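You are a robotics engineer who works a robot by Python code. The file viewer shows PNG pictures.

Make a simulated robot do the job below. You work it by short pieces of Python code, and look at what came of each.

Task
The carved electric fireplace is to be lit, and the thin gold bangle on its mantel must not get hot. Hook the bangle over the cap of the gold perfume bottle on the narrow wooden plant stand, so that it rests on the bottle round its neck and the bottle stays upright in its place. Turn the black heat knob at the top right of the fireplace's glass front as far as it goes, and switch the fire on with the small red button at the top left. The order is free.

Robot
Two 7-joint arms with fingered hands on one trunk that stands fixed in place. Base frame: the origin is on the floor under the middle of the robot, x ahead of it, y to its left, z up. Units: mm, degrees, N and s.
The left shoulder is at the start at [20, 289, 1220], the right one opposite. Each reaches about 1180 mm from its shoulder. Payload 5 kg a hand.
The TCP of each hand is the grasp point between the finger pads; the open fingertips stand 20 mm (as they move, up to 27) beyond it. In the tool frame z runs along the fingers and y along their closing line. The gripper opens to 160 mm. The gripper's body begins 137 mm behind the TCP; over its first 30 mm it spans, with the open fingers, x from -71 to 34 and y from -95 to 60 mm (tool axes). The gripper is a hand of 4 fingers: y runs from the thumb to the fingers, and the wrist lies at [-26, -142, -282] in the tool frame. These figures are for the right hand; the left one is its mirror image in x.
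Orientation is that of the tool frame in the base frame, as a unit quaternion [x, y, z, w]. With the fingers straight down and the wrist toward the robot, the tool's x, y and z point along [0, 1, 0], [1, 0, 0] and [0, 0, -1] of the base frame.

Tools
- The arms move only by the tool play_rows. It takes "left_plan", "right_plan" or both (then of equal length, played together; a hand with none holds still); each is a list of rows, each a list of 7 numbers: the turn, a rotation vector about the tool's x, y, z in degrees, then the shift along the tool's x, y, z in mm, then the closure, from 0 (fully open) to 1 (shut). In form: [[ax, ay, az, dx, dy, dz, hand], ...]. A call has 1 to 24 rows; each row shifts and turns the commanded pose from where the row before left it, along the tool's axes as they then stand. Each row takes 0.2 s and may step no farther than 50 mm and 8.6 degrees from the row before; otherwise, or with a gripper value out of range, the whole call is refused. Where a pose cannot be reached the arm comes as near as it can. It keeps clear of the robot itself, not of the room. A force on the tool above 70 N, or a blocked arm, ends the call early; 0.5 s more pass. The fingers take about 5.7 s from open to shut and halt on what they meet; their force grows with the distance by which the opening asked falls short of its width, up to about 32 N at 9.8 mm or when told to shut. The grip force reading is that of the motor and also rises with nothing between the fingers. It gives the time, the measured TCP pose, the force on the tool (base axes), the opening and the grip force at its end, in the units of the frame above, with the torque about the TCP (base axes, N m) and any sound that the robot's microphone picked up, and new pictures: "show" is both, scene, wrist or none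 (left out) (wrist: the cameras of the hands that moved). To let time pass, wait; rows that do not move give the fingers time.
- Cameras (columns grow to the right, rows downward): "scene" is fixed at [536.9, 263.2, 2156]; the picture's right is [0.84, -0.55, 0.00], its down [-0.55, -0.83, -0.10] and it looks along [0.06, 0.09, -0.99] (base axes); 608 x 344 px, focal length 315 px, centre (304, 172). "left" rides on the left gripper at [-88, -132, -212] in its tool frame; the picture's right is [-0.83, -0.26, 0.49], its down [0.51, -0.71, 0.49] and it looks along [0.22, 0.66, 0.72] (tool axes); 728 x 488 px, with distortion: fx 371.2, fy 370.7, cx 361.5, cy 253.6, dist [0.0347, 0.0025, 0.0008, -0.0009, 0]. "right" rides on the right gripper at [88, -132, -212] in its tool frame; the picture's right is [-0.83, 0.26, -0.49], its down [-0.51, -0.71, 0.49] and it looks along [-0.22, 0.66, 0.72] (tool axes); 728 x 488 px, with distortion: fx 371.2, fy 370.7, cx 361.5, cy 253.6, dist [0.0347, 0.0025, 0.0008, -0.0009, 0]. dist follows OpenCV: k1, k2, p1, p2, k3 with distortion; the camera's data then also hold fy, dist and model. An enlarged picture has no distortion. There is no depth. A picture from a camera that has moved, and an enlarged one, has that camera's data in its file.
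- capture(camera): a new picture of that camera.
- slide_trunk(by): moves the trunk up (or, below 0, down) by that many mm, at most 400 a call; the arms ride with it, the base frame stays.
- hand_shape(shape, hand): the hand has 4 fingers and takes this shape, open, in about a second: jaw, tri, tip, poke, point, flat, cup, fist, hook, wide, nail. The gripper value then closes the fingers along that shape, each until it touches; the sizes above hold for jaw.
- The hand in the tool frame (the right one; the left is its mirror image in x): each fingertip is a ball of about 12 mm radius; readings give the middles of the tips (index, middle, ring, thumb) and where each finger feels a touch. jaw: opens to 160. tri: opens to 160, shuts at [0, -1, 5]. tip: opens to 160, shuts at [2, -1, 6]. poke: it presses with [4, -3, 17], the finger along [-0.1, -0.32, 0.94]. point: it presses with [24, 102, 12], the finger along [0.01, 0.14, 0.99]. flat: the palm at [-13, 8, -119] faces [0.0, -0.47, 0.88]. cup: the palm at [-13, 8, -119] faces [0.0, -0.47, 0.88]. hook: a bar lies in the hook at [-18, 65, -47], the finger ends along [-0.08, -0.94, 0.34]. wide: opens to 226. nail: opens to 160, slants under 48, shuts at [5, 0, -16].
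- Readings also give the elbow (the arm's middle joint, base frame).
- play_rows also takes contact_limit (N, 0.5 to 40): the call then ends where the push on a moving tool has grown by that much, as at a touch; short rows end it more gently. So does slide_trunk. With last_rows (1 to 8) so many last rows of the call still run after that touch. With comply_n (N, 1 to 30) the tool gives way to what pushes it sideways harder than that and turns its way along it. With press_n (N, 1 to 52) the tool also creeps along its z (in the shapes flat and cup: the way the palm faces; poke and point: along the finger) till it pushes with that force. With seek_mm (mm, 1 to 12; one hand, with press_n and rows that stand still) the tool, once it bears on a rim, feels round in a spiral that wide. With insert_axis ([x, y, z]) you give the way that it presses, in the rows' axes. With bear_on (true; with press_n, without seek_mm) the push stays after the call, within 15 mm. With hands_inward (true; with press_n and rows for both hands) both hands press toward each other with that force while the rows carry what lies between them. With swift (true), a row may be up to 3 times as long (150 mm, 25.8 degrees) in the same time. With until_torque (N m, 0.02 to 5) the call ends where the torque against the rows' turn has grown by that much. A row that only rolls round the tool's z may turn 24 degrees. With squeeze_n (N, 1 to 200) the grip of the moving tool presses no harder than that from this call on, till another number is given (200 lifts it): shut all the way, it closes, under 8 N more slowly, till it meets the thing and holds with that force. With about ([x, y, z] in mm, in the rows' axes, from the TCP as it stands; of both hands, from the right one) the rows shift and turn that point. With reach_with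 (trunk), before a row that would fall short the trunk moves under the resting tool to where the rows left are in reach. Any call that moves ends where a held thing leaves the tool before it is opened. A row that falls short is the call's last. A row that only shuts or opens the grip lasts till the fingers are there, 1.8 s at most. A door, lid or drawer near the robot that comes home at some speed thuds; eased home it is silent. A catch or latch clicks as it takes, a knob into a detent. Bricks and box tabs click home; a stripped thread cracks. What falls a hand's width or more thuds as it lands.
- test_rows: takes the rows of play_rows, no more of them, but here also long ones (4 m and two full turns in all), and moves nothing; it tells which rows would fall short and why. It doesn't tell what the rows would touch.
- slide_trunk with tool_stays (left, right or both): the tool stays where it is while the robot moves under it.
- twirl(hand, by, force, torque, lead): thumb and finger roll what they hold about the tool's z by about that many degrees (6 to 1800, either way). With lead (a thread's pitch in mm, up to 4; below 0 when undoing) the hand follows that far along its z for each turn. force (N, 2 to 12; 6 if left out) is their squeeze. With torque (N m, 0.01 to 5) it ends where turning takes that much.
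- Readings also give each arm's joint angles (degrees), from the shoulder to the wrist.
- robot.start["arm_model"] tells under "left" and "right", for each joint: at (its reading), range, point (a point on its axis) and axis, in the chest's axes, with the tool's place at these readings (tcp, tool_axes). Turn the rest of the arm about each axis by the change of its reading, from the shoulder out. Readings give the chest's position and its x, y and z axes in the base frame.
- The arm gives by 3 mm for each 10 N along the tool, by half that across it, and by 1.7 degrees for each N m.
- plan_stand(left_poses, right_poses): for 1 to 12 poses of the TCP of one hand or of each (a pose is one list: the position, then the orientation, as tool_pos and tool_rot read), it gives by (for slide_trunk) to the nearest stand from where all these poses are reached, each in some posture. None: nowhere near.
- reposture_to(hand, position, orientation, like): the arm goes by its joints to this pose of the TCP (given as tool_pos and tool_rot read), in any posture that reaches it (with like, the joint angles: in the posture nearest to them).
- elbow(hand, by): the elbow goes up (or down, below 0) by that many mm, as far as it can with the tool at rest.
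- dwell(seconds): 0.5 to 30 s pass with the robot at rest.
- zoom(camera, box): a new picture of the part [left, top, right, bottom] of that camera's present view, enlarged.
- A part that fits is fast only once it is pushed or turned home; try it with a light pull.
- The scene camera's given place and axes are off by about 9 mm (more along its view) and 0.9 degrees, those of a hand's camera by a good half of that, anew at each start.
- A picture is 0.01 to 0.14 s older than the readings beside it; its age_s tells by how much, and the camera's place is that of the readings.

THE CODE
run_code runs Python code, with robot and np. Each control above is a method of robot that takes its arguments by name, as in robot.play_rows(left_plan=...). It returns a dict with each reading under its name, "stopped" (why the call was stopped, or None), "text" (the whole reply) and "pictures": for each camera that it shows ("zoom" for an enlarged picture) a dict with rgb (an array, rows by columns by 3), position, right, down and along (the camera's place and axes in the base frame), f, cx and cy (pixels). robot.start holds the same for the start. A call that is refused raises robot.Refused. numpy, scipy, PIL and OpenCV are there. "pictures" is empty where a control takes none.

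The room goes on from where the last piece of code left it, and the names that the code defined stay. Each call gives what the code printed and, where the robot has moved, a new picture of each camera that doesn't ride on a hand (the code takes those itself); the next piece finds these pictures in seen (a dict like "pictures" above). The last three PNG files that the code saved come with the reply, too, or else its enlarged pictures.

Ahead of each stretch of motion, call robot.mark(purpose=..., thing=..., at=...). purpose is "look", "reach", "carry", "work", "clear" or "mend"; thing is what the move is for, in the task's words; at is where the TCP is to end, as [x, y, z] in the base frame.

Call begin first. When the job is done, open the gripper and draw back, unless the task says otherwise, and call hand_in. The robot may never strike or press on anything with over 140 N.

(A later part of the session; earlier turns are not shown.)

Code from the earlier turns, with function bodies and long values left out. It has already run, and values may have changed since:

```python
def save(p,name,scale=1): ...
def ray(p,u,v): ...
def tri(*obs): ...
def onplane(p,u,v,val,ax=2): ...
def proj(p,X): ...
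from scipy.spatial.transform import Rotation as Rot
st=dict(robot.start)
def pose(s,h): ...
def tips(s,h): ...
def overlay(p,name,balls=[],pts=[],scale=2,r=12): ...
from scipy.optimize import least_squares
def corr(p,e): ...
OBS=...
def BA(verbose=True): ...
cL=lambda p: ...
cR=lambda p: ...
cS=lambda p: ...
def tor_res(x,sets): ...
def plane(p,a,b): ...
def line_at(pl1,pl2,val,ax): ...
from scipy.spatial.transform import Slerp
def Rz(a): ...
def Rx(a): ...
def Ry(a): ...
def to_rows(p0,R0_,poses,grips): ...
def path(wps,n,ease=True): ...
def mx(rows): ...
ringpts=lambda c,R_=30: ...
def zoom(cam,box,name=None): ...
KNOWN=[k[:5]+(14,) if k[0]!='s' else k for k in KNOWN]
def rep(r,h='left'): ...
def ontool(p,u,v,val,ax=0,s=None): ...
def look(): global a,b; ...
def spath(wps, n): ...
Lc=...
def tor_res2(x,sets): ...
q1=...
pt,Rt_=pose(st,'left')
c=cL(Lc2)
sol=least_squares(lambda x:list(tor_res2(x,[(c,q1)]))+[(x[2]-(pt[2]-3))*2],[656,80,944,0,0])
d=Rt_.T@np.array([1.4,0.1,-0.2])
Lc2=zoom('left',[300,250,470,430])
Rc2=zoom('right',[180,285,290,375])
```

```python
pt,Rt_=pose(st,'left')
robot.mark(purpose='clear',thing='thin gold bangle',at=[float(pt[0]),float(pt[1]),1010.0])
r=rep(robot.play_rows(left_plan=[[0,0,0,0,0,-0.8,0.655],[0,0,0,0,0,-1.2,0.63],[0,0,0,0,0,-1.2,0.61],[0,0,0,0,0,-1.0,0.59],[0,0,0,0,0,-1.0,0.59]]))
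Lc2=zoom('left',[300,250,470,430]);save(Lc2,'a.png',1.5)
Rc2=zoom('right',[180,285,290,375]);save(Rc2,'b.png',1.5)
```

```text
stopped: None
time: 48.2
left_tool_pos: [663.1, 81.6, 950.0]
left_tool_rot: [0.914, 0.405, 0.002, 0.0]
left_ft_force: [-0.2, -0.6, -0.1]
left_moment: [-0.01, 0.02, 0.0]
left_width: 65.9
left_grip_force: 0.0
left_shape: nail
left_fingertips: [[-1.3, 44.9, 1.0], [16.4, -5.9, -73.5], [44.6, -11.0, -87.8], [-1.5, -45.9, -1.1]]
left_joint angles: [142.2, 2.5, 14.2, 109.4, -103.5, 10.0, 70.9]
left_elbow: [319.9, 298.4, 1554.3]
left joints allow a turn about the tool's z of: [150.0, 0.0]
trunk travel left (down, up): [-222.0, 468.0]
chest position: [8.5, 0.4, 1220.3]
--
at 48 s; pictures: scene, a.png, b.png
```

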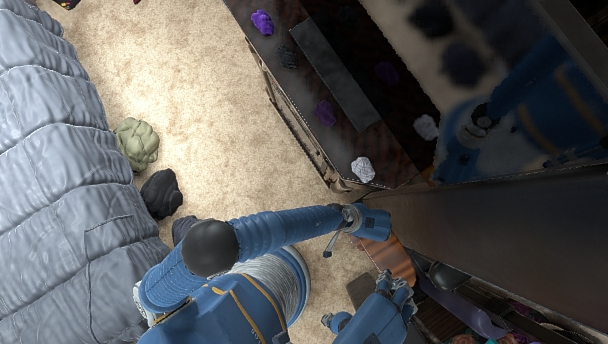

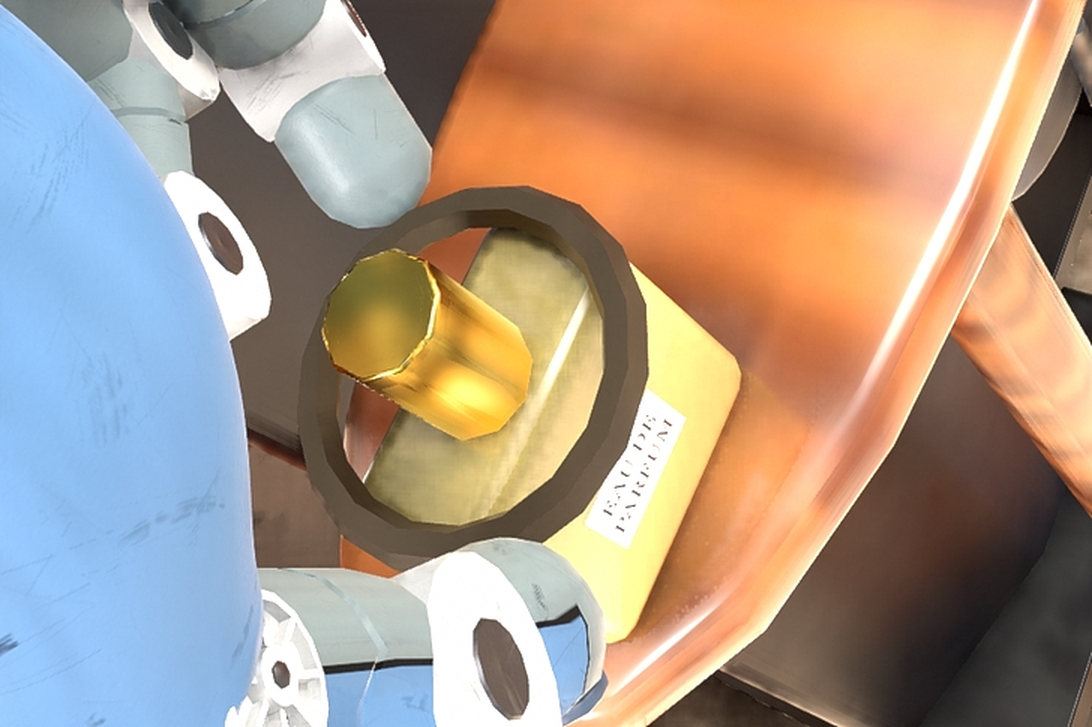

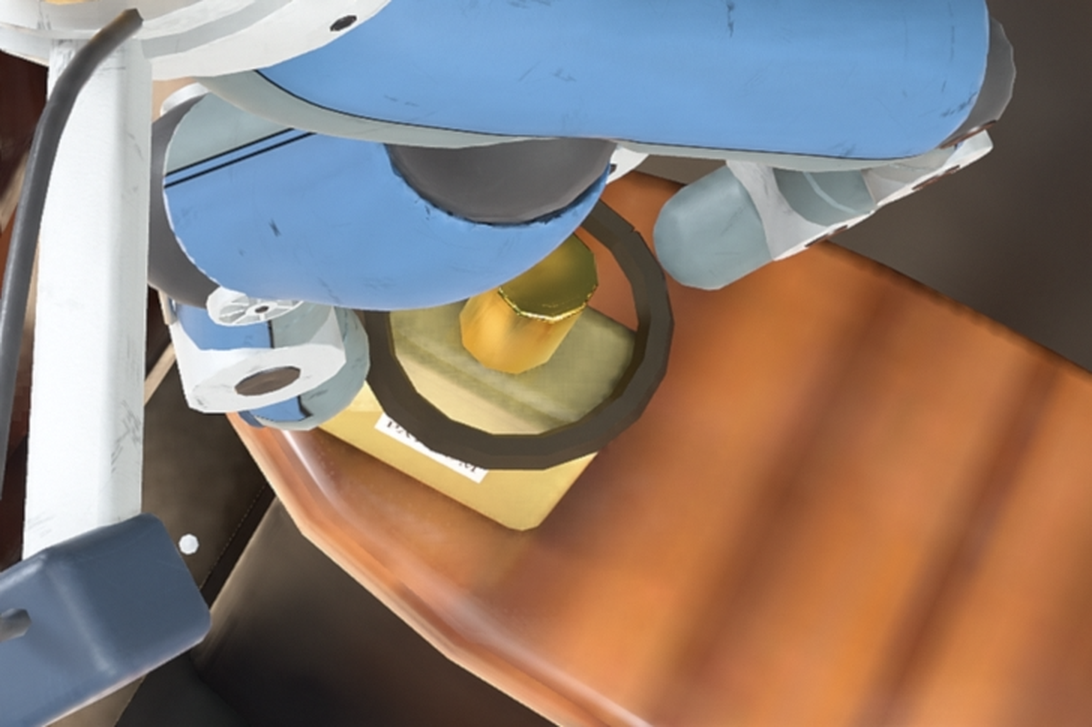

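```python
Rfwd=np.array([[0,0,1],[1,0,0],[0,1,0.]])
K=np.array([687.5,448.4,671.0]);BT=np.array([702.0,869,672.0])
p0,R0m=pose(st,'left')
for ph in (30,60,90,120,150):
    g=np.array([683,448.4,671.])
    wp=[(p0+[0,0,60],R0m),(np.array([570,150,1010.]),R0m),(g-[70,0,0],Rx(ph)@Rfwd),(g,Rx(ph)@Rfwd)]+[(g,Rx(ph+a)@Rfwd) for a in (30,60,90,120,140)]+[(g-[60,0,0],Rx(ph+125)@Rfwd),(BT-[80,0,0],Rx(ph+125)@Rfwd),(BT-[15,0,0],Rx(ph+125)@Rfwd)]
    t=robot.test_rows(left_plan=to_rows(p0,R0m,wp,[.59]*len(wp)));print(ph,t['text'])
AM=robot.start['arm_model']['left']
def fk(q,s=None):
    s=s or st;C=np.array(s['chest axes']).T;c=np.array(s['chest position'])
    T=np.eye(4);pts=[]
    for i in range(7):
        pnt=np.array(AM['point'][i]);ax=np.array(AM['axis'][i]);ax=ax/np.linalg.norm(ax)
        pts.append(c+C@(T[:3,:3]@pnt+T[:3,3]))
        Q=Rot.from_rotvec(ax*np.radians(q[i]-AM['at'][i])).as_matrix();M=np.eye(4);M[:3,:3]=Q;M[:3,3]=pnt-Q@pnt;T=T@M
    return c+C@(T[:3,:3]@np.array(AM['tcp'])+T[:3,3]),C@T[:3,:3]@np.array(AM['tool_axes']).T,np.array(pts)
f=fk(st['left_joint angles']);print(f[0],p0,f[2].round())
```

```text
30 every row is in reach
left fingertips at the last pose, as now bent (base frame): [[690.0, 849.0, 628.0], [615.0, 856.0, 681.0], [602.0, 832.0, 698.0], [688.0, 889.0, 710.0]]
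60 every row is in reach
left fingertips at the last pose, as now bent (base frame): [[690.0, 872.0, 624.0], [615.0, 852.0, 673.0], [602.0, 823.0, 676.0], [688.0, 865.0, 715.0]]
90 left hand would fall short: row 9, 10 (row 9: joint 2, 7 at its end (1 is at the shoulder); short by 2.0 mm and 20.0 degrees; another posture of the arm reaches the last pose; with reach_with the robot looks for a place from which the rows are in reach)
left fingertips at the last pose, as now bent (base frame): [[690.0, 894.0, 632.0], [615.0, 852.0, 664.0], [602.0, 825.0, 652.0], [688.0, 843.0, 707.0]]
120 left hand would fall short: row 8, 9, 10, 11 (row 8: joint 2, 7 at its end (1 is at the shoulder); short by 2.0 mm and 30.0 degrees; another posture of the arm reaches the last pose; with reach_with the robot looks for a place from which the rows are in reach)
left fingertips at the last pose, as now bent (base frame): [[690.0, 909.0, 650.0], [615.0, 856.0, 657.0], [602.0, 839.0, 633.0], [688.0, 827.0, 689.0]]
150 left hand would fall short: row 7, 8, 9, 10, 11, 12 (row 7: joint 2, 7 at its end (1 is at the shoulder); short by 2.0 mm and 30.0 degrees; another posture of the arm reaches the last pose; with reach_with the robot looks for a place from which the rows are in reach)
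left fingertips at the last pose, as now bent (base frame): [[690.0, 913.0, 672.0], [615.0, 864.0, 652.0], [602.0, 861.0, 623.0], [688.0, 822.0, 666.0]]
[659.39121915  81.14940199 954.92841292] [663.1  81.6 950. ] [[  22.  207. 1221.]
 [  22.  288. 1222.]
 [ 105.  293. 1327.]
 [ 323.  298. 1554.]
 [ 422.  265. 1465.]
 [ 569.  196. 1236.]
 [ 594.  174. 1193.]]
at 48 s; pictures: scene
```

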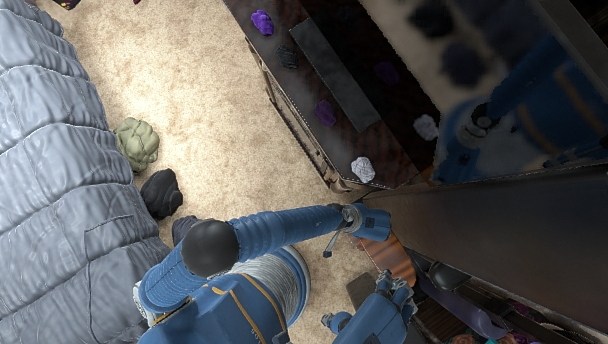

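```python
p0,R0m=pose(st,'left')
Rk=Rx(55)@Rfwd
sl=Slerp([0,1],Rot.from_matrix([R0m,Rk]));RI=lambda t:sl(t).as_matrix()
print(np.degrees(Rot.from_matrix(R0m.T@Rk).magnitude()))
w1=np.array([605,135,1015.])
ps1=path([(p0,R0m),(p0+[0,0,52],R0m),(p0+[-18,15,66],R0m),(w1,RI(0.08))],9)
rows1=to_rows(p0,R0m,ps1,np.linspace(.57,.33,9));print(mx(rows1),np.array([p for p,_ in ps1]).round(0))
preK=np.array([630,448.4,671.])
ps2=spath([(w1,RI(0.08)),(np.array([560,255,915.]),RI(0.42)),(np.array([560,385,750.]),RI(0.83)),(preK,Rk)],24)
rows2=to_rows(w1,RI(0.08),ps2,[0]*24);print(mx(rows2))
box=np.array([[x,y,z] for x in(-39,80) for y in(-107,117) for z in(-206,21)])
for p,R_ in ps2[::2]:
    W=p+box@R_.T;print(p.round(),W[W[:,0].argmax()].round(),W[W[:,2].argmin()].round())
print(robot.test_rows(left_plan=to_rows(p0,R0m,ps1[2::3]+ps2[1::2],[.5]*15))['text'])
```

```text
90.49432906211885
(np.float64(2.5), np.float64(22.8)) [[ 663.   82.  957.]
 [ 663.   82.  972.]
 [ 663.   82.  990.]
 [ 662.   83. 1006.]
 [ 646.   96. 1016.]
 [ 632.  108. 1016.]
 [ 618.  122. 1016.]
 [ 609.  131. 1015.]
 [ 605.  135. 1015.]]
(np.float64(4.6), np.float64(26.7))
[ 604.  138. 1013.] [ 746.  116. 1011.] [503. 183. 978.]
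[ 598.  154. 1001.] [ 739.  132. 1009.] [500. 200. 960.]
[586. 185. 978.] [ 724.  160. 1005.] [495. 233. 925.]
[572. 220. 948.] [704. 192. 996.] [492. 271. 882.]
[560. 255. 915.] [683. 224. 982.] [492. 309. 838.]
[550. 289. 876.] [660. 255. 961.] [495. 345. 791.]
[544. 322. 834.] [639. 284. 935.] [505. 381. 742.]
[546. 354. 792.] [623. 312. 905.] [523. 414. 696.]
[559. 384. 752.] [617. 339. 875.] [552. 446. 655.]
[584. 412. 716.] [626. 364. 845.] [589. 475. 620.]
[612. 434. 688.] [641. 386. 819.] [626. 499. 593.]
[627. 446. 673.] [650. 397. 806.] [647. 512. 580.]
every row is in reach
left fingertips at the last pose, as now bent (base frame): [[632.0, 411.0, 695.0], [557.0, 462.0, 679.0], [544.0, 483.0, 700.0], [630.0, 485.0, 642.0]]
at 48 s; pictures: scene
```

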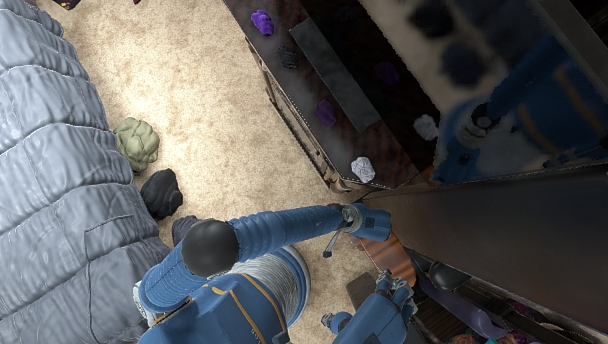

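```python
w1=np.array([580,140,1018.])
ps1=path([(p0,R0m),(p0+[0,0,50],R0m),(p0+[-18,13,68],R0m),(w1,RI(0.08))],10)
rows1=to_rows(p0,R0m,ps1,np.linspace(.57,.28,10))
ps2=spath([(w1,RI(0.08)),(np.array([538,260,925.]),RI(0.42)),(np.array([555,388,752.]),RI(0.83)),(preK,Rk)],24)
dm=min(np.linalg.norm(p+R_@np.array(t)-np.array([657,79,960])) for p,R_ in ps2 for t in [(-15,92,6),(15,92,6),(-15,100,-30)])
print('nearest tip to the cap',dm)
r=rep(robot.play_rows(left_plan=rows1))
Lc3=zoom('left',[330,220,520,380],'c.png')
robot.mark(purpose='reach',thing='black heat knob',at=[684.0,448.0,671.0])
r=robot.hand_shape(shape='tri',hand='left');st.update({k:v for k,v in r.items() if k not in('pictures','text')})
p1_,R1_=pose(st,'left')
rows2=to_rows(p1_,R1_,ps2,np.minimum(.76,np.arange(1,25)*.036))
r=rep(robot.play_rows(left_plan=rows2,squeeze_n=200))
L2=robot.capture(camera='left')['pictures']['left'];overlay(cL(L2),'a.png',tips(st,'left')[[0,1,3]],[K],scale=1.6)
R2=robot.capture(camera='right')['pictures']['right'];overlay(cR(R2),'b.png',[],[K],scale=1.6)
```

```text
nearest tip to the cap 57.634627024822834
stopped: None
time: 51.0
left_tool_pos: [581.4, 142.2, 1016.4]
left_tool_rot: [0.916, 0.396, 0.06, 0.022]
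left_ft_force: [0.3, 0.4, -1.2]
left_moment: [-0.01, 0.04, -0.05]
left_width: 112.7
left_grip_force: 0.1
left_shape: nail
left_fingertips: [[0.0, 68.8, 6.2], [16.4, -5.9, -73.5], [44.6, -11.0, -87.8], [0.5, -70.7, 4.6]]
left_joint angles: [150.6, 30.3, 26.1, 128.1, -111.9, -13.9, 61.6]
left_elbow: [240.8, 500.8, 1548.2]
left joints allow a turn about the tool's z of: [0.0, -150.0]
trunk travel left (down, up): [-222.0, 468.0]
chest position: [6.9, 1.4, 1218.7]
--
stopped: None
time: 53.9
left_tool_pos: [552.9, 218.2, 965.4]
left_tool_rot: [0.899, 0.372, 0.222, 0.07]
left_ft_force: [0.5, 1.0, 0.0]
left_moment: [-0.03, 0.02, 0.03]
left_width: 118.7
left_grip_force: 0.0
left_shape: tri
left_fingertips: [[-15.2, 70.6, 7.1], [15.7, 71.5, 6.5], [45.3, -10.6, -87.7], [0.0, -69.8, 5.1]]
left_joint angles: [133.6, 62.6, 34.7, 144.7, -158.7, -40.3, 64.9]
left_elbow: [199.9, 674.0, 1351.6]
left hand out of reach, approached as far as the arm can: row 7 (row 7: joint 4 at its end (1 is at the shoulder); short by 12.0 mm and 2.0 degrees)
left joints allow a turn about the tool's z of: [140.0, 0.0]
trunk travel left (down, up): [-222.0, 468.0]
chest position: [7.0, 2.7, 1220.1]
--
at 54 s; pictures: scene, c.png, a.png, b.png
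```

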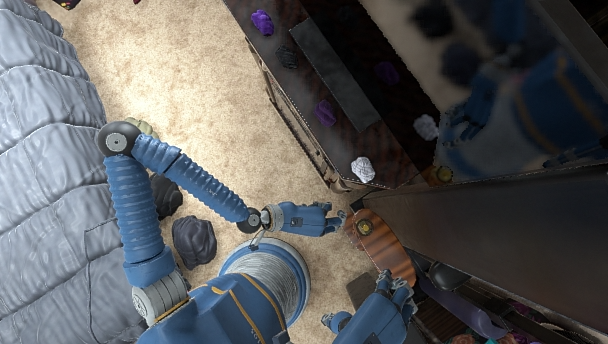

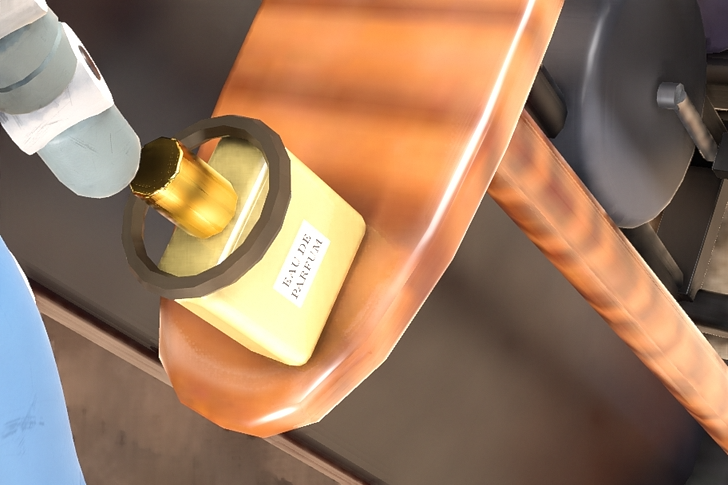

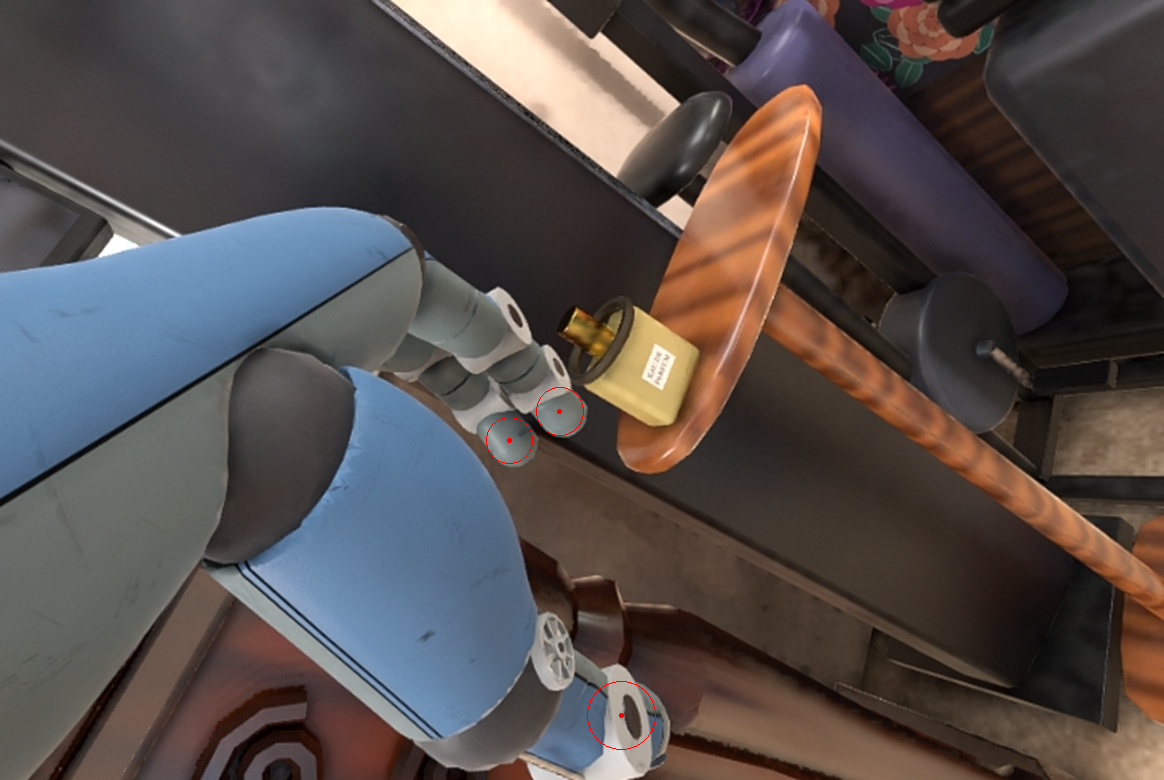

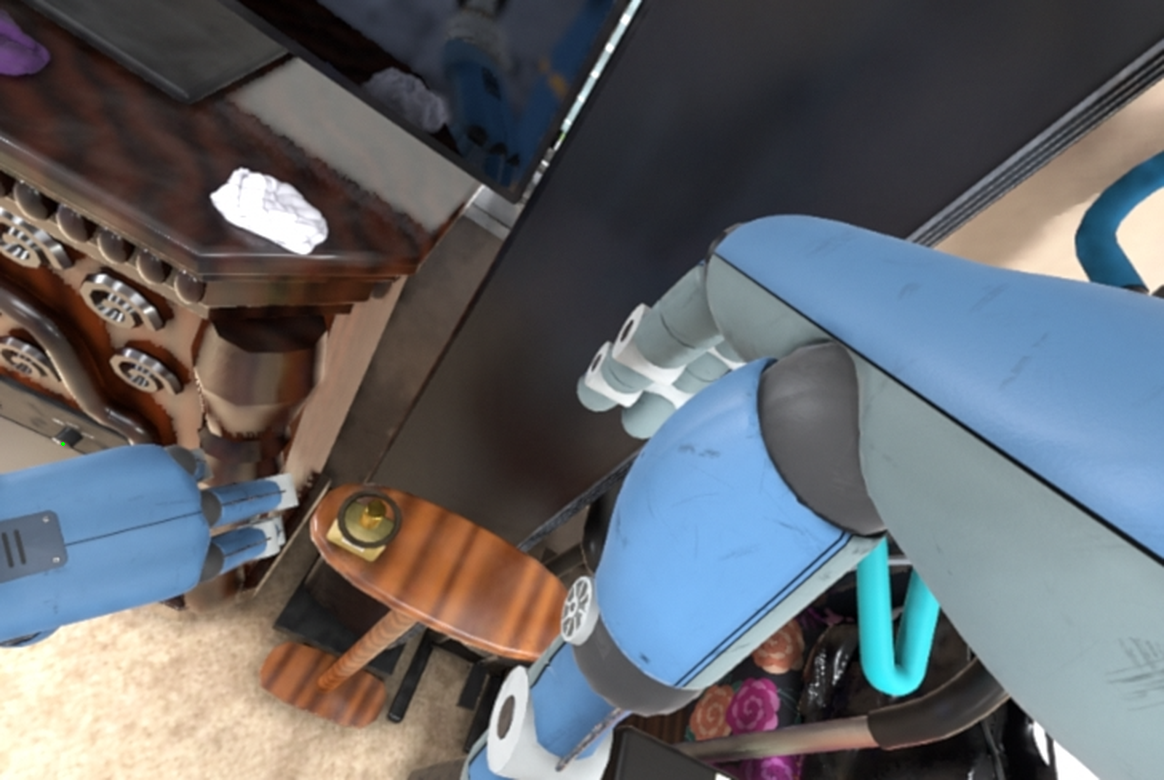

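```python
p0,R0m=pose(st,'left')
print(fk(st['left_joint angles'])[2].round())
g=np.array([684,448.4,671.])
for ph in (20,40,55,80,110):
  Rk=Rx(ph)@Rfwd
  sl=Slerp([0,1],Rot.from_matrix([R0m,Rk]));RI=lambda t:sl(t).as_matrix()
  for nm,mid in [('A',[(np.array([565,290,850.]),RI(.3)),(np.array([580,395,725.]),RI(.75))])]:
    ps=spath([(p0,R0m)]+mid+[(preK,Rk)],14)
    wp=ps+[(g,Rk)]+[(g,Rx(ph+a)@Rfwd) for a in (20,40,60,80,100,120,140)]
    t=robot.test_rows(left_plan=to_rows(p0,R0m,wp,[.5]*len(wp)));print(ph,nm,t['text'].split('\nleft fingertips')[0])
```

```text
[[  21.  209. 1221.]
 [  21.  290. 1221.]
 [  66.  409. 1264.]
 [ 202.  678. 1354.]
 [ 271.  573. 1301.]
 [ 345.  327. 1188.]
 [ 387.  305. 1159.]]
20 A left hand would fall short: row 4, 5, 6, 7, 8, 9, 10, 11, 12, 13, 14, 15, 16, 17, 18, 19, 20, 22 (row 4: joint 3, 4, 5 at its end (1 is at the shoulder); short by 12.0 mm and 2.0 degrees; another posture of the arm reaches the last pose; with reach_with the robot looks for a place from which the rows are in reach)
40 A left hand would fall short: row 5, 6, 7, 8, 9, 10, 11, 12, 13, 14, 15, 16, 17, 18, 19, 22 (row 5: joint 3, 4, 5 at its end (1 is at the shoulder); short by 42.0 mm and 6.0 degrees; another posture of the arm reaches the last pose; with reach_with the robot looks for a place from which the rows are in reach)
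55 A left hand would fall short: row 5, 6, 7, 8, 9, 10, 11, 12, 13, 14, 15, 16, 17, 18, 19, 21, 22 (row 5: joint 3, 4, 5 at its end (1 is at the shoulder); short by 38.0 mm and 5.0 degrees; another posture of the arm reaches the last pose; with reach_with the robot looks for a place from which the rows are in reach)
80 A left hand would fall short: row 5, 6, 7, 8, 9, 10, 11, 12, 13, 14, 15, 16, 17, 20, 21, 22 (row 5: joint 3, 5 at its end (1 is at the shoulder); short by 30.0 mm and 5.0 degrees; another posture of the arm reaches the last pose; with reach_with the robot looks for a place from which the rows are in reach)
110 A left hand would fall short: row 5, 6, 7, 8, 9, 10, 11, 12, 13, 14, 15, 16, 18, 19, 20, 21, 22 (row 5: joint 3, 5 at its end (1 is at the shoulder); short by 9.0 mm and 2.0 degrees; another posture of the arm reaches the last pose; with reach_with the robot looks for a place from which the rows are in reach)
at 54 s; pictures: scene
```

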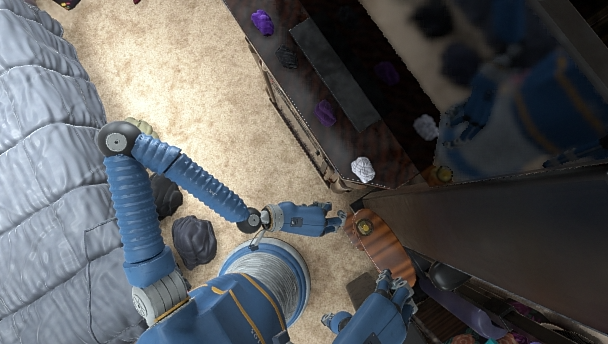

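```python
lo,hi=np.array(AM['range']).T
def ik(p,R_,q0,w=0.02,qref=None,bounds=True):
    qref=q0 if qref is None else qref
    def f(q):
        a,Q,_=fk(q);return np.concatenate([a-p,np.degrees(Rot.from_matrix(Q@R_.T).as_rotvec())*5,w*(q-qref)])
    s=least_squares(f,np.clip(q0,lo+1,hi-1),bounds=(lo,hi) if bounds else (-np.inf,np.inf))
    return s.x,np.linalg.norm(s.fun[:6])
q0=np.array(st['left_joint angles'])
rng=np.random.default_rng(0)
for ph in (30,60,90,120):
    sols=[]
    for i in range(25):
        q,e=ik(g,Rx(ph)@Rfwd,rng.uniform(lo,hi),qref=q0,w=0.02)
        if e<1 and not any(np.abs(q-s).max()<10 for s in sols): sols.append(q)
    for q in sorted(sols,key=lambda q:np.linalg.norm(q-q0)):
        qq=q.copy();ok=0
        for a_ in range(10,151,10):
            qn,e=ik(g,Rx(ph+a_)@Rfwd,qq,w=0.05)
            if e>1 or np.abs(qn-qq).max()>40: break
            qq=qn;ok=a_
        print(ph,q.round(),int(np.linalg.norm(q-q0)),'elbow',fk(q)[2][3].round(),'turn',ok,qq.round())
```

```text
30 [  33.   43.   83.   52. -103.   93.  -35.] 228 elbow [209. 571. 926.] turn 110 [  52.   68.   77.   98.  -72.   21. -169.]
30 [ 11.  37. 137.  52.  37. -76. 156.] 287 elbow [116. 540. 861.] turn 150 [ 13.  58. 130. 106.  -7.  40.  76.]
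30 [  40.   -5.  -66.   52. -124. -115. -166.] 303 elbow [300. 286. 870.] turn 20 [  27.   -7.  -98.   59. -104. -104. -172.]
30 [ 40.  -5. -66.  52.  56. 115.  14.] 323 elbow [300. 286. 870.] turn 150 [   8.  -23. -137.  106.   19.   60.  -55.]
60 [  42.   52.   73.   63. -110.   80.  -60.] 221 elbow [213. 623. 990.] turn 80 [  56.   68.   72.   98.  -72.   23. -168.]
60 [ 25.  52. 104.  63.  51. -70. 126.] 268 elbow [155. 624. 953.] turn 150 [  7.  46. 138. 104. -23.  59.  50.]
60 [ 39.  -7. -78.  63.  50. 115.  -4.] 325 elbow [296. 268. 868.] turn 140 [   2.  -23. -146.  105.    8.   44.  -59.]
90 [  43.  -12.  -80.   78. -147. -115.  153.] 211 elbow [319. 234. 890.] turn 90 [   8.  -23. -137.  106. -161.  -60.  125.]
90 [  52.   60.   66.   78. -112.   59.  -86.] 216 elbow [ 208.  663. 1056.] turn 50 [  60.   67.   67.   98.  -71.   25. -167.]
90 [ 40.  62.  84.  78.  58. -54.  98.] 252 elbow [ 174.  668. 1034.] turn 90 [ 68.  60.  58. 106. 162. -47. -62.]
90 [ 43. -12. -80.  78.  33. 115. -27.] 317 elbow [319. 234. 890.] turn 110 [   2.  -23. -146.  105.    8.   44.  -59.]
120 [  64.   65.   58.   91.  -99.   37. -122.] 229 elbow [ 206.  683. 1108.] turn 80 [  87.  -14.  -24.  105.   10.   65. -172.]
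120 [  1.  58. 147.  91.  -5. -15. 118.] 245 elbow [ 53. 657. 965.] turn 150 [ 29.  41.  97.  83. -46.  92.  36.]
120 [ 52.  67.  74.  91.  74. -32.  61.] 255 elbow [ 176.  689. 1087.] turn 60 [ 76.  57.  46. 106. 161. -49. -54.]
at 54 s; pictures: none, as the robot has not moved
```

```python
handpts=np.array([[-15,71,22],[15,71,22],[0,-70,22],[-30,100,-40],[30,100,-40],[80,60,-70],[80,-60,-100],[-39,-107,-60],[-88,-132,-212],[26,-142,-282]])
for ph in (-10,0,10,20):
    q1_,e=ik(g,Rx(ph)@Rfwd,np.array([33,43,83,52,-103,93,-35.]));qq=q1_.copy();ok=0
    for a_ in range(10,171,10):
        qn,e2=ik(g,Rx(ph+a_)@Rfwd,qq,w=0.05)
        if e2>1 or np.abs(qn-qq).max()>40: break
        qq=qn;ok=a_
    print(ph,q1_.round(),round(e,1),ok,qq.round())
ph=5;Rk=Rx(ph)@Rfwd;preK=np.array([625,448.4,671.])
q1_,e=ik(preK,Rk,np.array([33,43,83,52,-103,93,-35.]));print(q1_.round(),e)
ps=[]
for t in np.linspace(0,1,16)[1:]:
    p,R_,J=fk(q0+(q1_-q0)*t);ps.append((p,R_));W=p+handpts@R_.T
    print(round(t,2),p.round(),'maxx',W[W[:,0].argmax()].round(),'miny',W[W[:,1].argmin()].round(),'elbow',J[3].round(),'wrist',J[5].round())
wp=ps+[(g,Rk)]+[(g,Rx(ph+a)@Rfwd) for a in (20,40,60,80,100,120,140)]
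t=robot.test_rows(left_plan=to_rows(p0,R0m,wp,[.5]*len(wp)));print(t['text'])
```

```text
-10 [ 27.  35.  93.  50. -89.  98.  -6.] 0.0 150 [  50.   68.   79.   98.  -72.   21. -170.]
0 [ 29.  37.  91.  49. -92.  98. -12.] 0.0 140 [  51.   68.   79.   98.  -72.   21. -170.]
10 [ 30.  38.  88.  49. -96.  97. -19.] 0.0 130 [  51.   68.   78.   98.  -72.   21. -170.]
20 [ 31.  41.  85.  50. -99.  95. -27.] 0.0 120 [  51.   68.   78.   98.  -72.   21. -170.]
[ 26.  42.  88.  58. -95. 101. -21.] 0.001726506753714599
0.07 [552. 195. 933.] maxx [ 618.  202. 1035.] miny [573. 100. 988.] elbow [ 225.  672. 1338.] wrist [ 382.  330. 1164.]
0.13 [555. 170. 902.] maxx [629. 176. 999.] miny [571.  77. 961.] elbow [ 247.  665. 1318.] wrist [ 416.  334. 1135.]
0.2 [559. 145. 878.] maxx [638. 152. 971.] miny [570.  56. 944.] elbow [ 266.  659. 1294.] wrist [ 447.  339. 1103.]
0.27 [566. 121. 861.] maxx [648. 131. 951.] miny [573.  38. 935.] elbow [ 282.  652. 1267.] wrist [ 473.  344. 1066.]
0.33 [577. 100. 848.] maxx [660. 117. 937.] miny [580.  26. 932.] elbow [ 295.  645. 1237.] wrist [ 496.  350. 1026.]
0.4 [593.  85. 840.] maxx [674. 112. 927.] miny [608.  15. 864.] elbow [ 304.  637. 1204.] wrist [513. 356. 983.]
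0.47 [613.  78. 833.] maxx [691. 117. 919.] miny [628.  12. 867.] elbow [ 309.  630. 1170.] wrist [525. 364. 936.]
0.53 [637.  81. 826.] maxx [707. 135. 910.] miny [653.  21. 869.] elbow [ 310.  622. 1134.] wrist [530. 373. 887.]
0.6 [661.  97. 817.] maxx [722. 165. 897.] miny [679.  43. 868.] elbow [ 305.  614. 1097.] wrist [529. 384. 836.]
0.67 [684. 126. 803.] maxx [730. 209. 880.] miny [704.  80. 860.] elbow [ 296.  606. 1061.] wrist [520. 397. 783.]
0.73 [702. 170. 784.] maxx [744. 152. 844.] miny [722. 131. 846.] elbow [ 281.  598. 1025.] wrist [503. 411. 730.]
0.8 [708. 227. 759.] maxx [747. 219. 824.] miny [730. 195. 825.] elbow [262. 590. 990.] wrist [477. 427. 676.]
0.87 [700. 294. 731.] maxx [735. 295. 798.] miny [722. 268. 798.] elbow [237. 582. 958.] wrist [442. 445. 625.]
0.93 [673. 370. 700.] maxx [702. 376. 770.] miny [440. 338. 578.] elbow [208. 573. 928.] wrist [397. 465. 576.]
1.0 [625. 448. 671.] maxx [647. 427. 740.] miny [413. 372. 532.] elbow [175. 565. 902.] wrist [343. 487. 531.]
every row is in reach
left fingertips at the last pose, as now bent (base frame): [[691.0, 419.0, 604.0], [690.0, 395.0, 621.0], [596.0, 417.0, 705.0], [689.0, 488.0, 728.0]]
at 54 s; pictures: scene
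```

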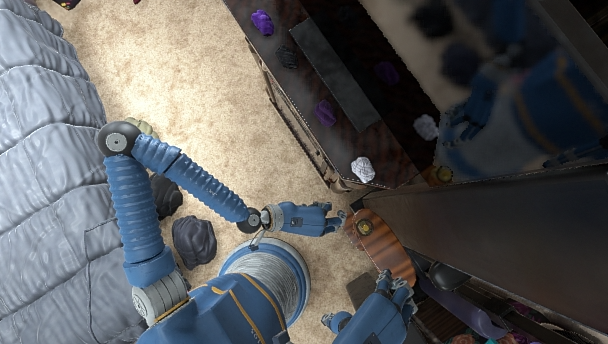

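```python
N=12
ref=spath([(p0,R0m),(np.array([545,310,835.]),R0m),(np.array([565,410,712.]),R0m),(preK,R0m)],200)
refp=np.array([p for p,_ in ref]);sarc=np.concatenate([[0],np.cumsum(np.linalg.norm(np.diff(refp,axis=0),axis=1))]);sarc/=sarc[-1]
tp=np.array([[np.interp(t,sarc,refp[:,k]) for k in range(3)] for t in np.linspace(0,1,N+1)])
off=p0-fk(q0)[0]
lo2=lo+4;hi2=hi-2
def f(x):
    Q=np.vstack([q0,x.reshape(-1,7),q1_]);F=[fk(q) for q in Q];r=[]
    for i in range(1,N): r+=list((F[i][0]+off*(1-i/N)-tp[i])*0.6)
    r+=list(np.diff(Q,axis=0).ravel()*0.5)+list(np.diff(Q,2,axis=0).ravel()*0.8)
    for i in range(N): r+=list(np.degrees(Rot.from_matrix(F[i+1][1]@F[i][1].T).as_rotvec())*1.5)
    return np.array(r)
x0=np.clip(np.linspace(q0,q1_,N+1)[1:-1],lo2+.1,hi2-.1).ravel()
s=least_squares(f,x0,bounds=(np.tile(lo2,N-1),np.tile(hi2,N-1)),max_nfev=25)
Q=np.vstack([q0,s.x.reshape(-1,7),q1_]);print(Q.round())
wps=[(p0,R0m)]+[(fk(q)[0]+off*(1-(i+1)/N),fk(q)[1]) for i,q in enumerate(Q[1:-1])]+[(preK,Rk)]
ps=spath(wps,20)
for p,R_ in ps[::2]:
    W=p+handpts@R_.T;print(p.round(),'z',R_[:,2].round(2),'maxx',W[W[:,0].argmax()].round(),'miny',W[W[:,1].argmin()].round())
rows=to_rows(p0,R0m,ps,np.minimum(.76,.26+np.arange(1,21)*.033));print(mx(rows))
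ext=to_rows(preK,Rk,[(g,Rk)]+[(g,Rx(ph+a)@Rfwd) for a in (60,120,145)],[.76]*4)
print(robot.test_rows(left_plan=rows+ext)['text'])
```

```text
[[ 134.   63.   35.  145. -159.  -40.   65.]
 [ 124.   74.   40.  141. -154.  -29.   50.]
 [ 114.   82.   46.  136. -148.  -17.   35.]
 [ 103.   86.   51.  131. -140.   -4.   22.]
 [  92.   87.   55.  125. -133.   10.    9.]
 [  80.   86.   59.  120. -125.   24.   -2.]
 [  69.   84.   62.  114. -119.   38.  -11.]
 [  58.   80.   65.  108. -114.   53.  -18.]
 [  48.   74.   68.  101. -110.   66.  -22.]
 [  40.   68.   72.   93. -106.   78.  -24.]
 [  33.   60.   77.   83. -103.   88.  -25.]
 [  29.   52.   82.   71.  -99.   95.  -23.]
 [  26.   42.   88.   58.  -95.  101.  -21.]]
[553. 221. 961.] z [ 0.45  0.02 -0.89] maxx [617. 181. 968.] miny [ 579.  127. 1017.]
[553. 236. 937.] z [ 0.44 -0.06 -0.9 ] maxx [ 615.  185. 1015.] miny [574. 145. 998.]
[549. 271. 891.] z [ 0.45 -0.24 -0.86] maxx [607. 294. 996.] miny [558. 187. 965.]
[545. 310. 837.] z [ 0.53 -0.38 -0.76] maxx [597. 264. 868.] miny [543. 240. 925.]
[543. 343. 793.] z [ 0.66 -0.43 -0.62] maxx [593. 307. 836.] miny [533. 285. 887.]
[546. 374. 755.] z [ 0.79 -0.39 -0.48] maxx [593. 348. 808.] miny [529. 323. 853.]
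[558. 401. 722.] z [ 0.89 -0.31 -0.33] maxx [600. 387. 783.] miny [535. 357. 822.]
[583. 424. 696.] z [ 0.96 -0.2  -0.18] maxx [618. 420. 763.] miny [552. 384. 795.]
[609. 440. 679.] z [ 0.99 -0.08 -0.07] maxx [636. 444. 750.] miny [383. 387. 552.]
[623. 447. 672.] z [ 1.   -0.01 -0.01] maxx [646. 455. 744.] miny [409. 374. 535.]
(np.float64(6.1), np.float64(34.2))
every row is in reach
left fingertips at the last pose, as now bent (base frame): [[691.0, 425.0, 602.0], [690.0, 399.0, 617.0], [596.0, 414.0, 703.0], [690.0, 482.0, 731.0]]
at 54 s; pictures: scene
```

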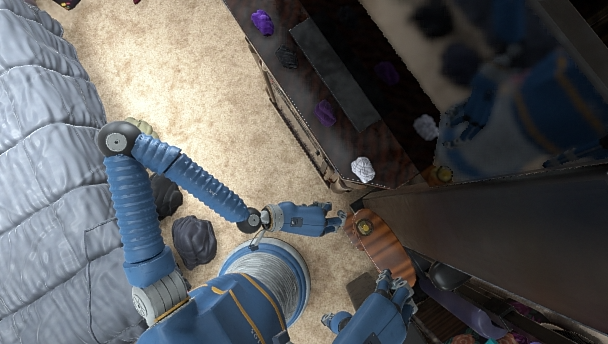

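```python
robot.mark(purpose='reach',thing='black heat knob',at=[684.0,448.0,669.0])
r=rep(robot.play_rows(left_plan=rows))
L2=robot.capture(camera='left')['pictures']['left'];overlay(cL(L2),'a.png',tips(st,'left')[[0,1,3]],[K],scale=1.6)
u,v=proj(cL(L2),K)[0]
Lk2=zoom('left',[u-60,v-45,u+60,v+45]);overlay(cL(Lk2),'b.png',[],[K],scale=2)
Rk2=zoom('right',[0,235,120,335]);overlay(cR(Rk2),'c.png',[],[K],scale=1.5)
```

```text
stopped: None
time: 61.2
left_tool_pos: [625.5, 448.3, 670.1]
left_tool_rot: [0.523, 0.476, 0.522, 0.477]
left_ft_force: [0.5, 0.9, 0.5]
left_moment: [0.0, 0.07, 0.04]
left_width: 37.1
left_grip_force: 0.1
left_shape: tri
left_fingertips: [[-15.4, 30.7, 6.6], [14.3, 31.1, 5.9], [44.9, -11.1, -86.5], [-0.1, -33.0, 5.2]]
left_joint angles: [21.9, 42.9, 96.4, 59.3, -100.8, 98.1, -21.2]
left_elbow: [155.1, 567.4, 894.9]
left joints allow a turn about the tool's z of: [120.0, -220.0]
trunk travel left (down, up): [-222.0, 468.0]
chest position: [5.5, 2.2, 1220.2]
--
at 61 s; pictures: scene, a.png, b.png, c.png
```

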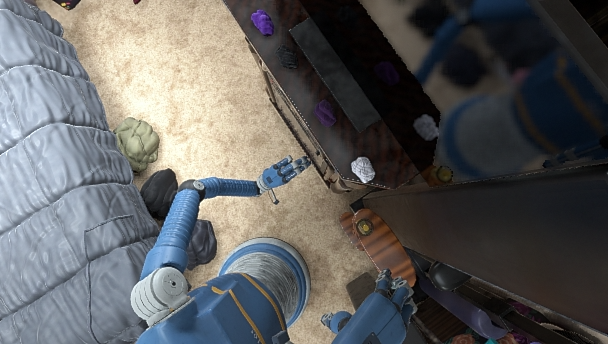

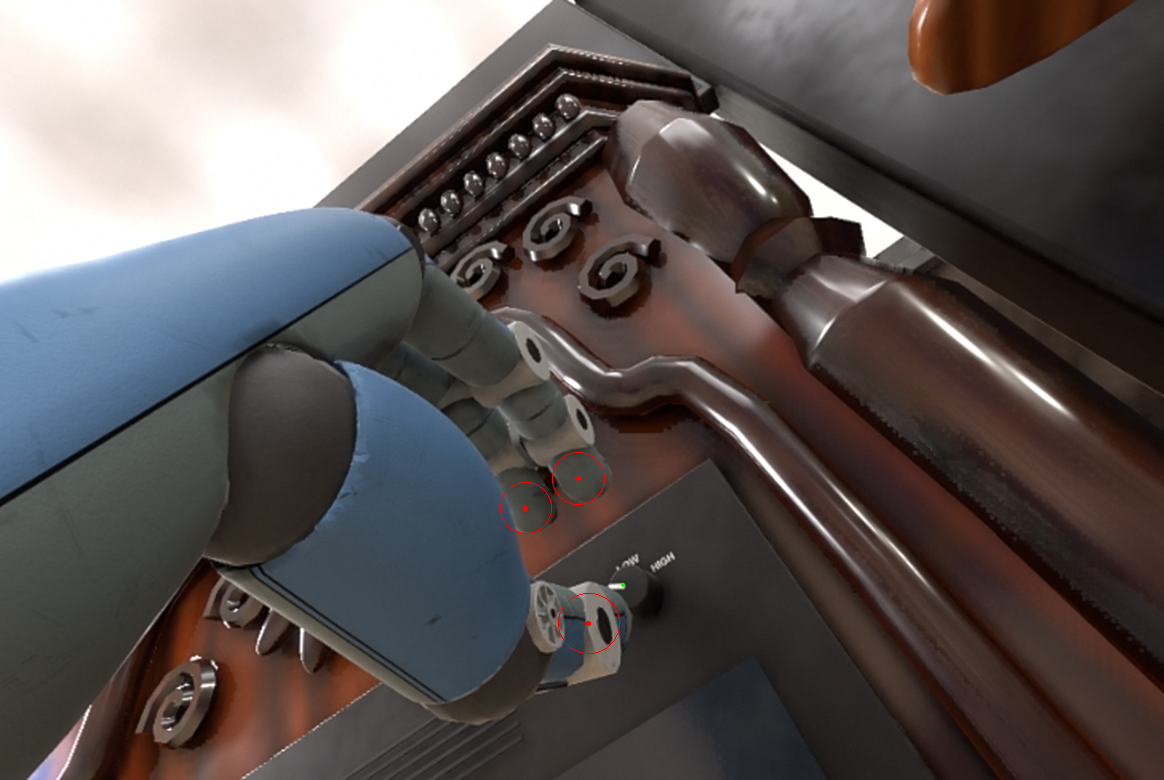

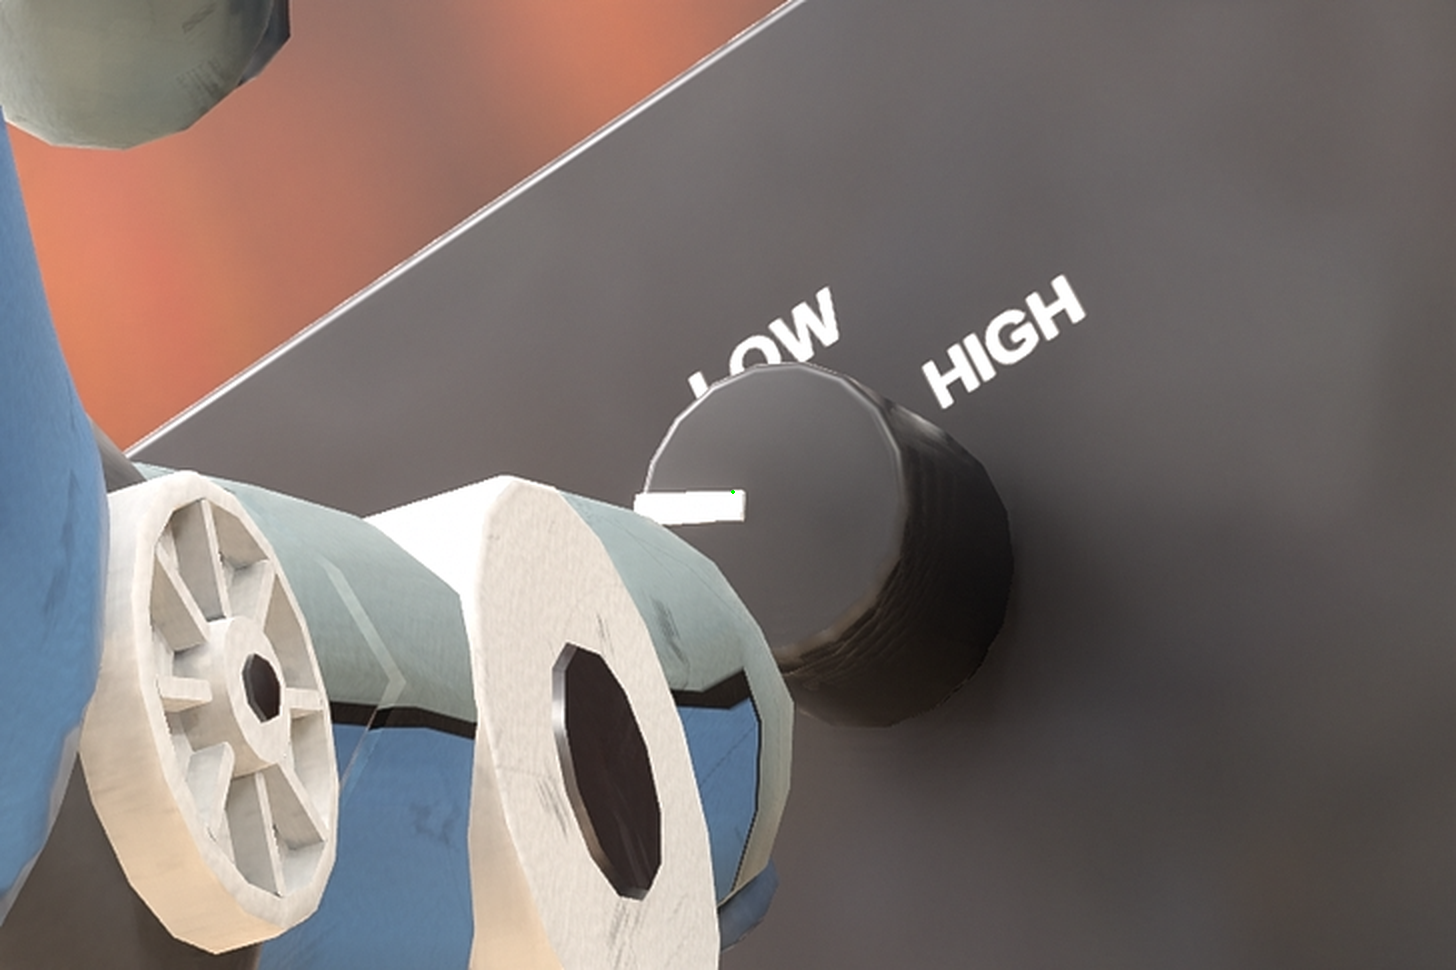

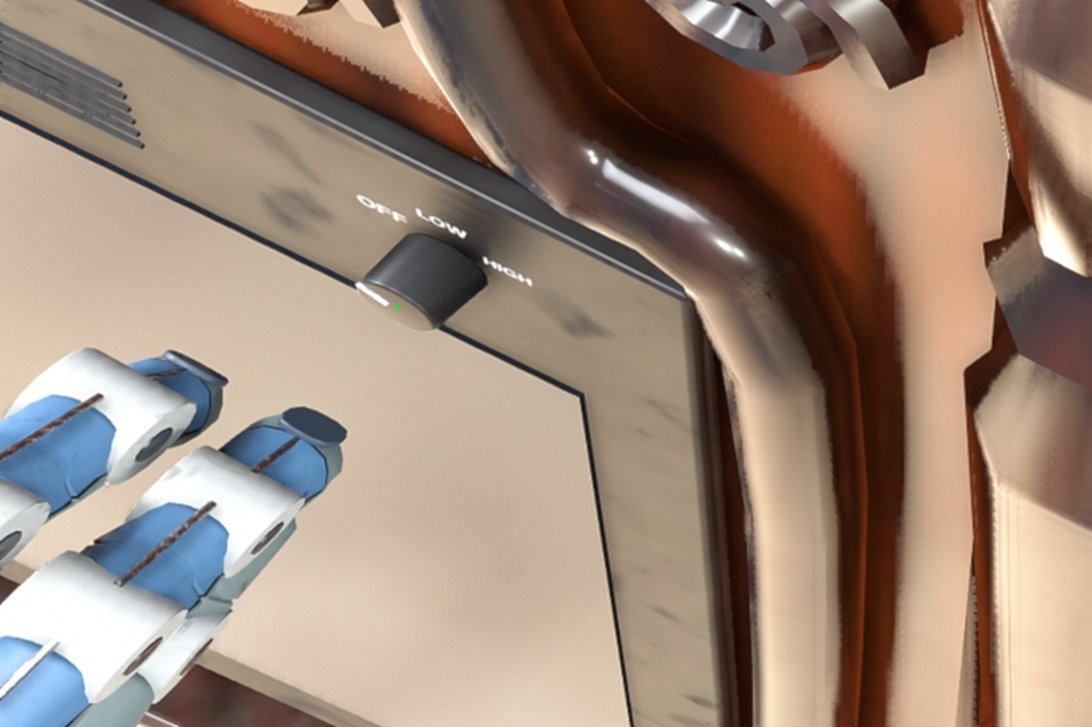

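```python
OBS['knob']+=[('l',Lk2,773/2,508/2)];OBS['HIGH']+=[('l',Lk2,1003/2,342/2)];OBS['LOW']+=[('l',Lk2,766/2,351/2)];OBS['marko']+=[('l',Lk2,636/2,508/2)]
# held bangle's middle, known by touch, as a check point for the left camera
pc=np.array([660.3,83.9,957.1])
Bq=np.stack([Lc2['right'],Lc2['down'],Lc2['along']],1)
p0,R0m=pose(st,'left')
Lfake=dict(Lc);Lfake.update({k:L2[k] for k in('position','right','down','along')})
solr=least_squares(lambda x:list(tor_res2(x,[(Lc,q1)])),[656,80,998,0,0]);uv=proj(Lc,solr.x[:3])[0]
KNOWN.append(('l',Lfake,uv[0],uv[1],p0+R0m@np.array([-3.5,0.3,3.0]),3))
E,P=BA()
K=P['knob'].copy()
c=cL(Lk2);pts=np.array([onplane(c,u/2,v/2,K[0],0) for u,v in [(650,470),(672,425),(712,387),(757,365),(805,363),(848,380),(885,415),(907,470),(905,530),(882,585),(840,630),(790,650)]])
s2=least_squares(lambda x:np.linalg.norm(pts[:,1:]-x[:2],axis=1)-x[2],[448,670,11]);print(s2.x)
```

```text
cost 28.686119109806448 {'l': array([-1.1 , -1.18,  5.95,  0.3 ,  0.16,  0.71]), 'r': array([ 0.84, -1.96, -2.48,  0.5 ,  0.28,  0.  ]), 's': array([-1.17, -2.28, -9.19,  0.04, -1.26,  0.13])}
bangle [ 728.8  356.3 1205.5] [1.3 0.8 1.8]
seam [ 762.3  356.5 1207. ] [1.3 0.7 1.8]
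tvc [ 785.   368.7 1200.1] [1.4 0.7 1.9]
cap [659.1  80.6 974.7] [0.8 0.6 1.4]
labTL [644.8  93.4 915.5] [0.8 0.6 1.6]
labBR [643.5  67.9 898.7] [0.8 0.7 1.6]
labBL [644.6  93.7 897.8] [0.8 0.6 1.6]
labTR [643.8  67.9 916.4] [0.8 0.7 1.6]
knob [691.  450.3 671.3] [1.  0.8 0.8]
marko [689.9 459.7 676.8] [1.1 0.8 0.9]
glassTR [708.8 415.2 619.6] [1.6 1.2 3.7]
ventBR [709.7 540.2 643.8] [1.7 1.5 3.7]
ventTR [709.7 539.9 680.4] [1.6 1.5 3.4]
LOW [709.8 450.5 692.3] [1.  0.8 0.9]
OFF [709.5 468.2 682.7] [1.6 1.3 3.4]
HIGH [709.8 432.8 681.6] [1.1 0.8 0.8]
button [706.1 870.8 674.8] [3.2 3.9 8.9]
[450.23214519 671.48209974  10.8696722 ]
at 61 s; pictures: none, as the robot has not moved
```

```python
K=np.array([690.5,450.2,671.3]);kc=np.array([-0.4,2.4,0])
ph=-8;Rk=Rx(ph)@Rfwd
g=np.array([686.0,K[1],K[2]])-Rk@kc
p0,R0m=pose(st,'left')
ps=path([(p0,R0m),(g-[22,0,0],Rk),(g-[6,0,0],Rk)],7)
rows=to_rows(p0,R0m,ps,[.76]*7)
ext=to_rows(ps[-1][0],Rk,[(g,Rk)]+[(g,Rx(ph+a)@Rfwd) for a in range(10,151,10)],[.76]*16)
t=robot.test_rows(left_plan=rows+ext)['text'];print(t)
if t.startswith('every'):
    r=rep(robot.play_rows(left_plan=rows))
    p0,R0m=pose(st,'left')
    r=rep(robot.play_rows(left_plan=to_rows(p0,R0m,path([(p0,R0m),(g,Rk)],3,ease=False),[.76]*3),contact_limit=3))
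    u,v=proj(cL(robot.capture(camera='left')['pictures']['left']),K)[0]
    Lk3=zoom('left',[u-75,v-55,u+75,v+55]);overlay(cL(Lk3),'b.png',[],[K],scale=1.6)
    Rk3=zoom('right',[0,235,120,335]);overlay(cR(Rk3),'c.png',[],[K],scale=1.6)
    print(g)
```

```text
every row is in reach
left fingertips at the last pose, as now bent (base frame): [[693.0, 442.0, 636.0], [692.0, 419.0, 654.0], [599.0, 421.0, 706.0], [691.0, 470.0, 695.0]]
stopped: None
time: 63.1
left_tool_pos: [678.4, 449.0, 670.3]
left_tool_rot: [0.465, 0.533, 0.461, 0.536]
left_ft_force: [-1.1, 0.5, -0.2]
left_moment: [0.01, 0.01, -0.01]
left_width: 37.1
left_grip_force: 0.0
left_shape: tri
left_fingertips: [[-15.4, 30.7, 6.6], [14.3, 31.1, 5.9], [44.9, -11.1, -86.5], [-0.1, -33.0, 5.2]]
left_joint angles: [24.1, 36.5, 100.1, 52.0, -95.2, 95.7, -7.9]
left_elbow: [179.7, 527.7, 876.8]
left joints allow a turn about the tool's z of: [130.0, -350.0]
trunk travel left (down, up): [-222.0, 468.0]
chest position: [5.8, 2.0, 1220.4]
--
stopped: None
time: 64.3
left_tool_pos: [686.5, 452.2, 667.7]
left_tool_rot: [0.463, 0.535, 0.464, 0.533]
left_ft_force: [-0.3, -0.8, -0.5]
left_moment: [0.02, 0.0, -0.01]
left_width: 37.1
left_grip_force: 0.0
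left_shape: tri
left_fingertips: [[-15.4, 30.7, 6.6], [14.3, 31.1, 5.9], [44.9, -11.1, -86.5], [-0.1, -33.0, 5.2]]
left_joint angles: [24.6, 35.5, 100.1, 50.2, -94.6, 95.4, -7.4]
left_elbow: [188.5, 521.1, 873.8]
left joints allow a turn about the tool's z of: [130.0, -350.0]
trunk travel left (down, up): [-222.0, 468.0]
chest position: [6.0, 2.0, 1220.4]
--
[686.         450.26209179 668.86768739]
at 64 s; pictures: scene, b.png, c.png
```

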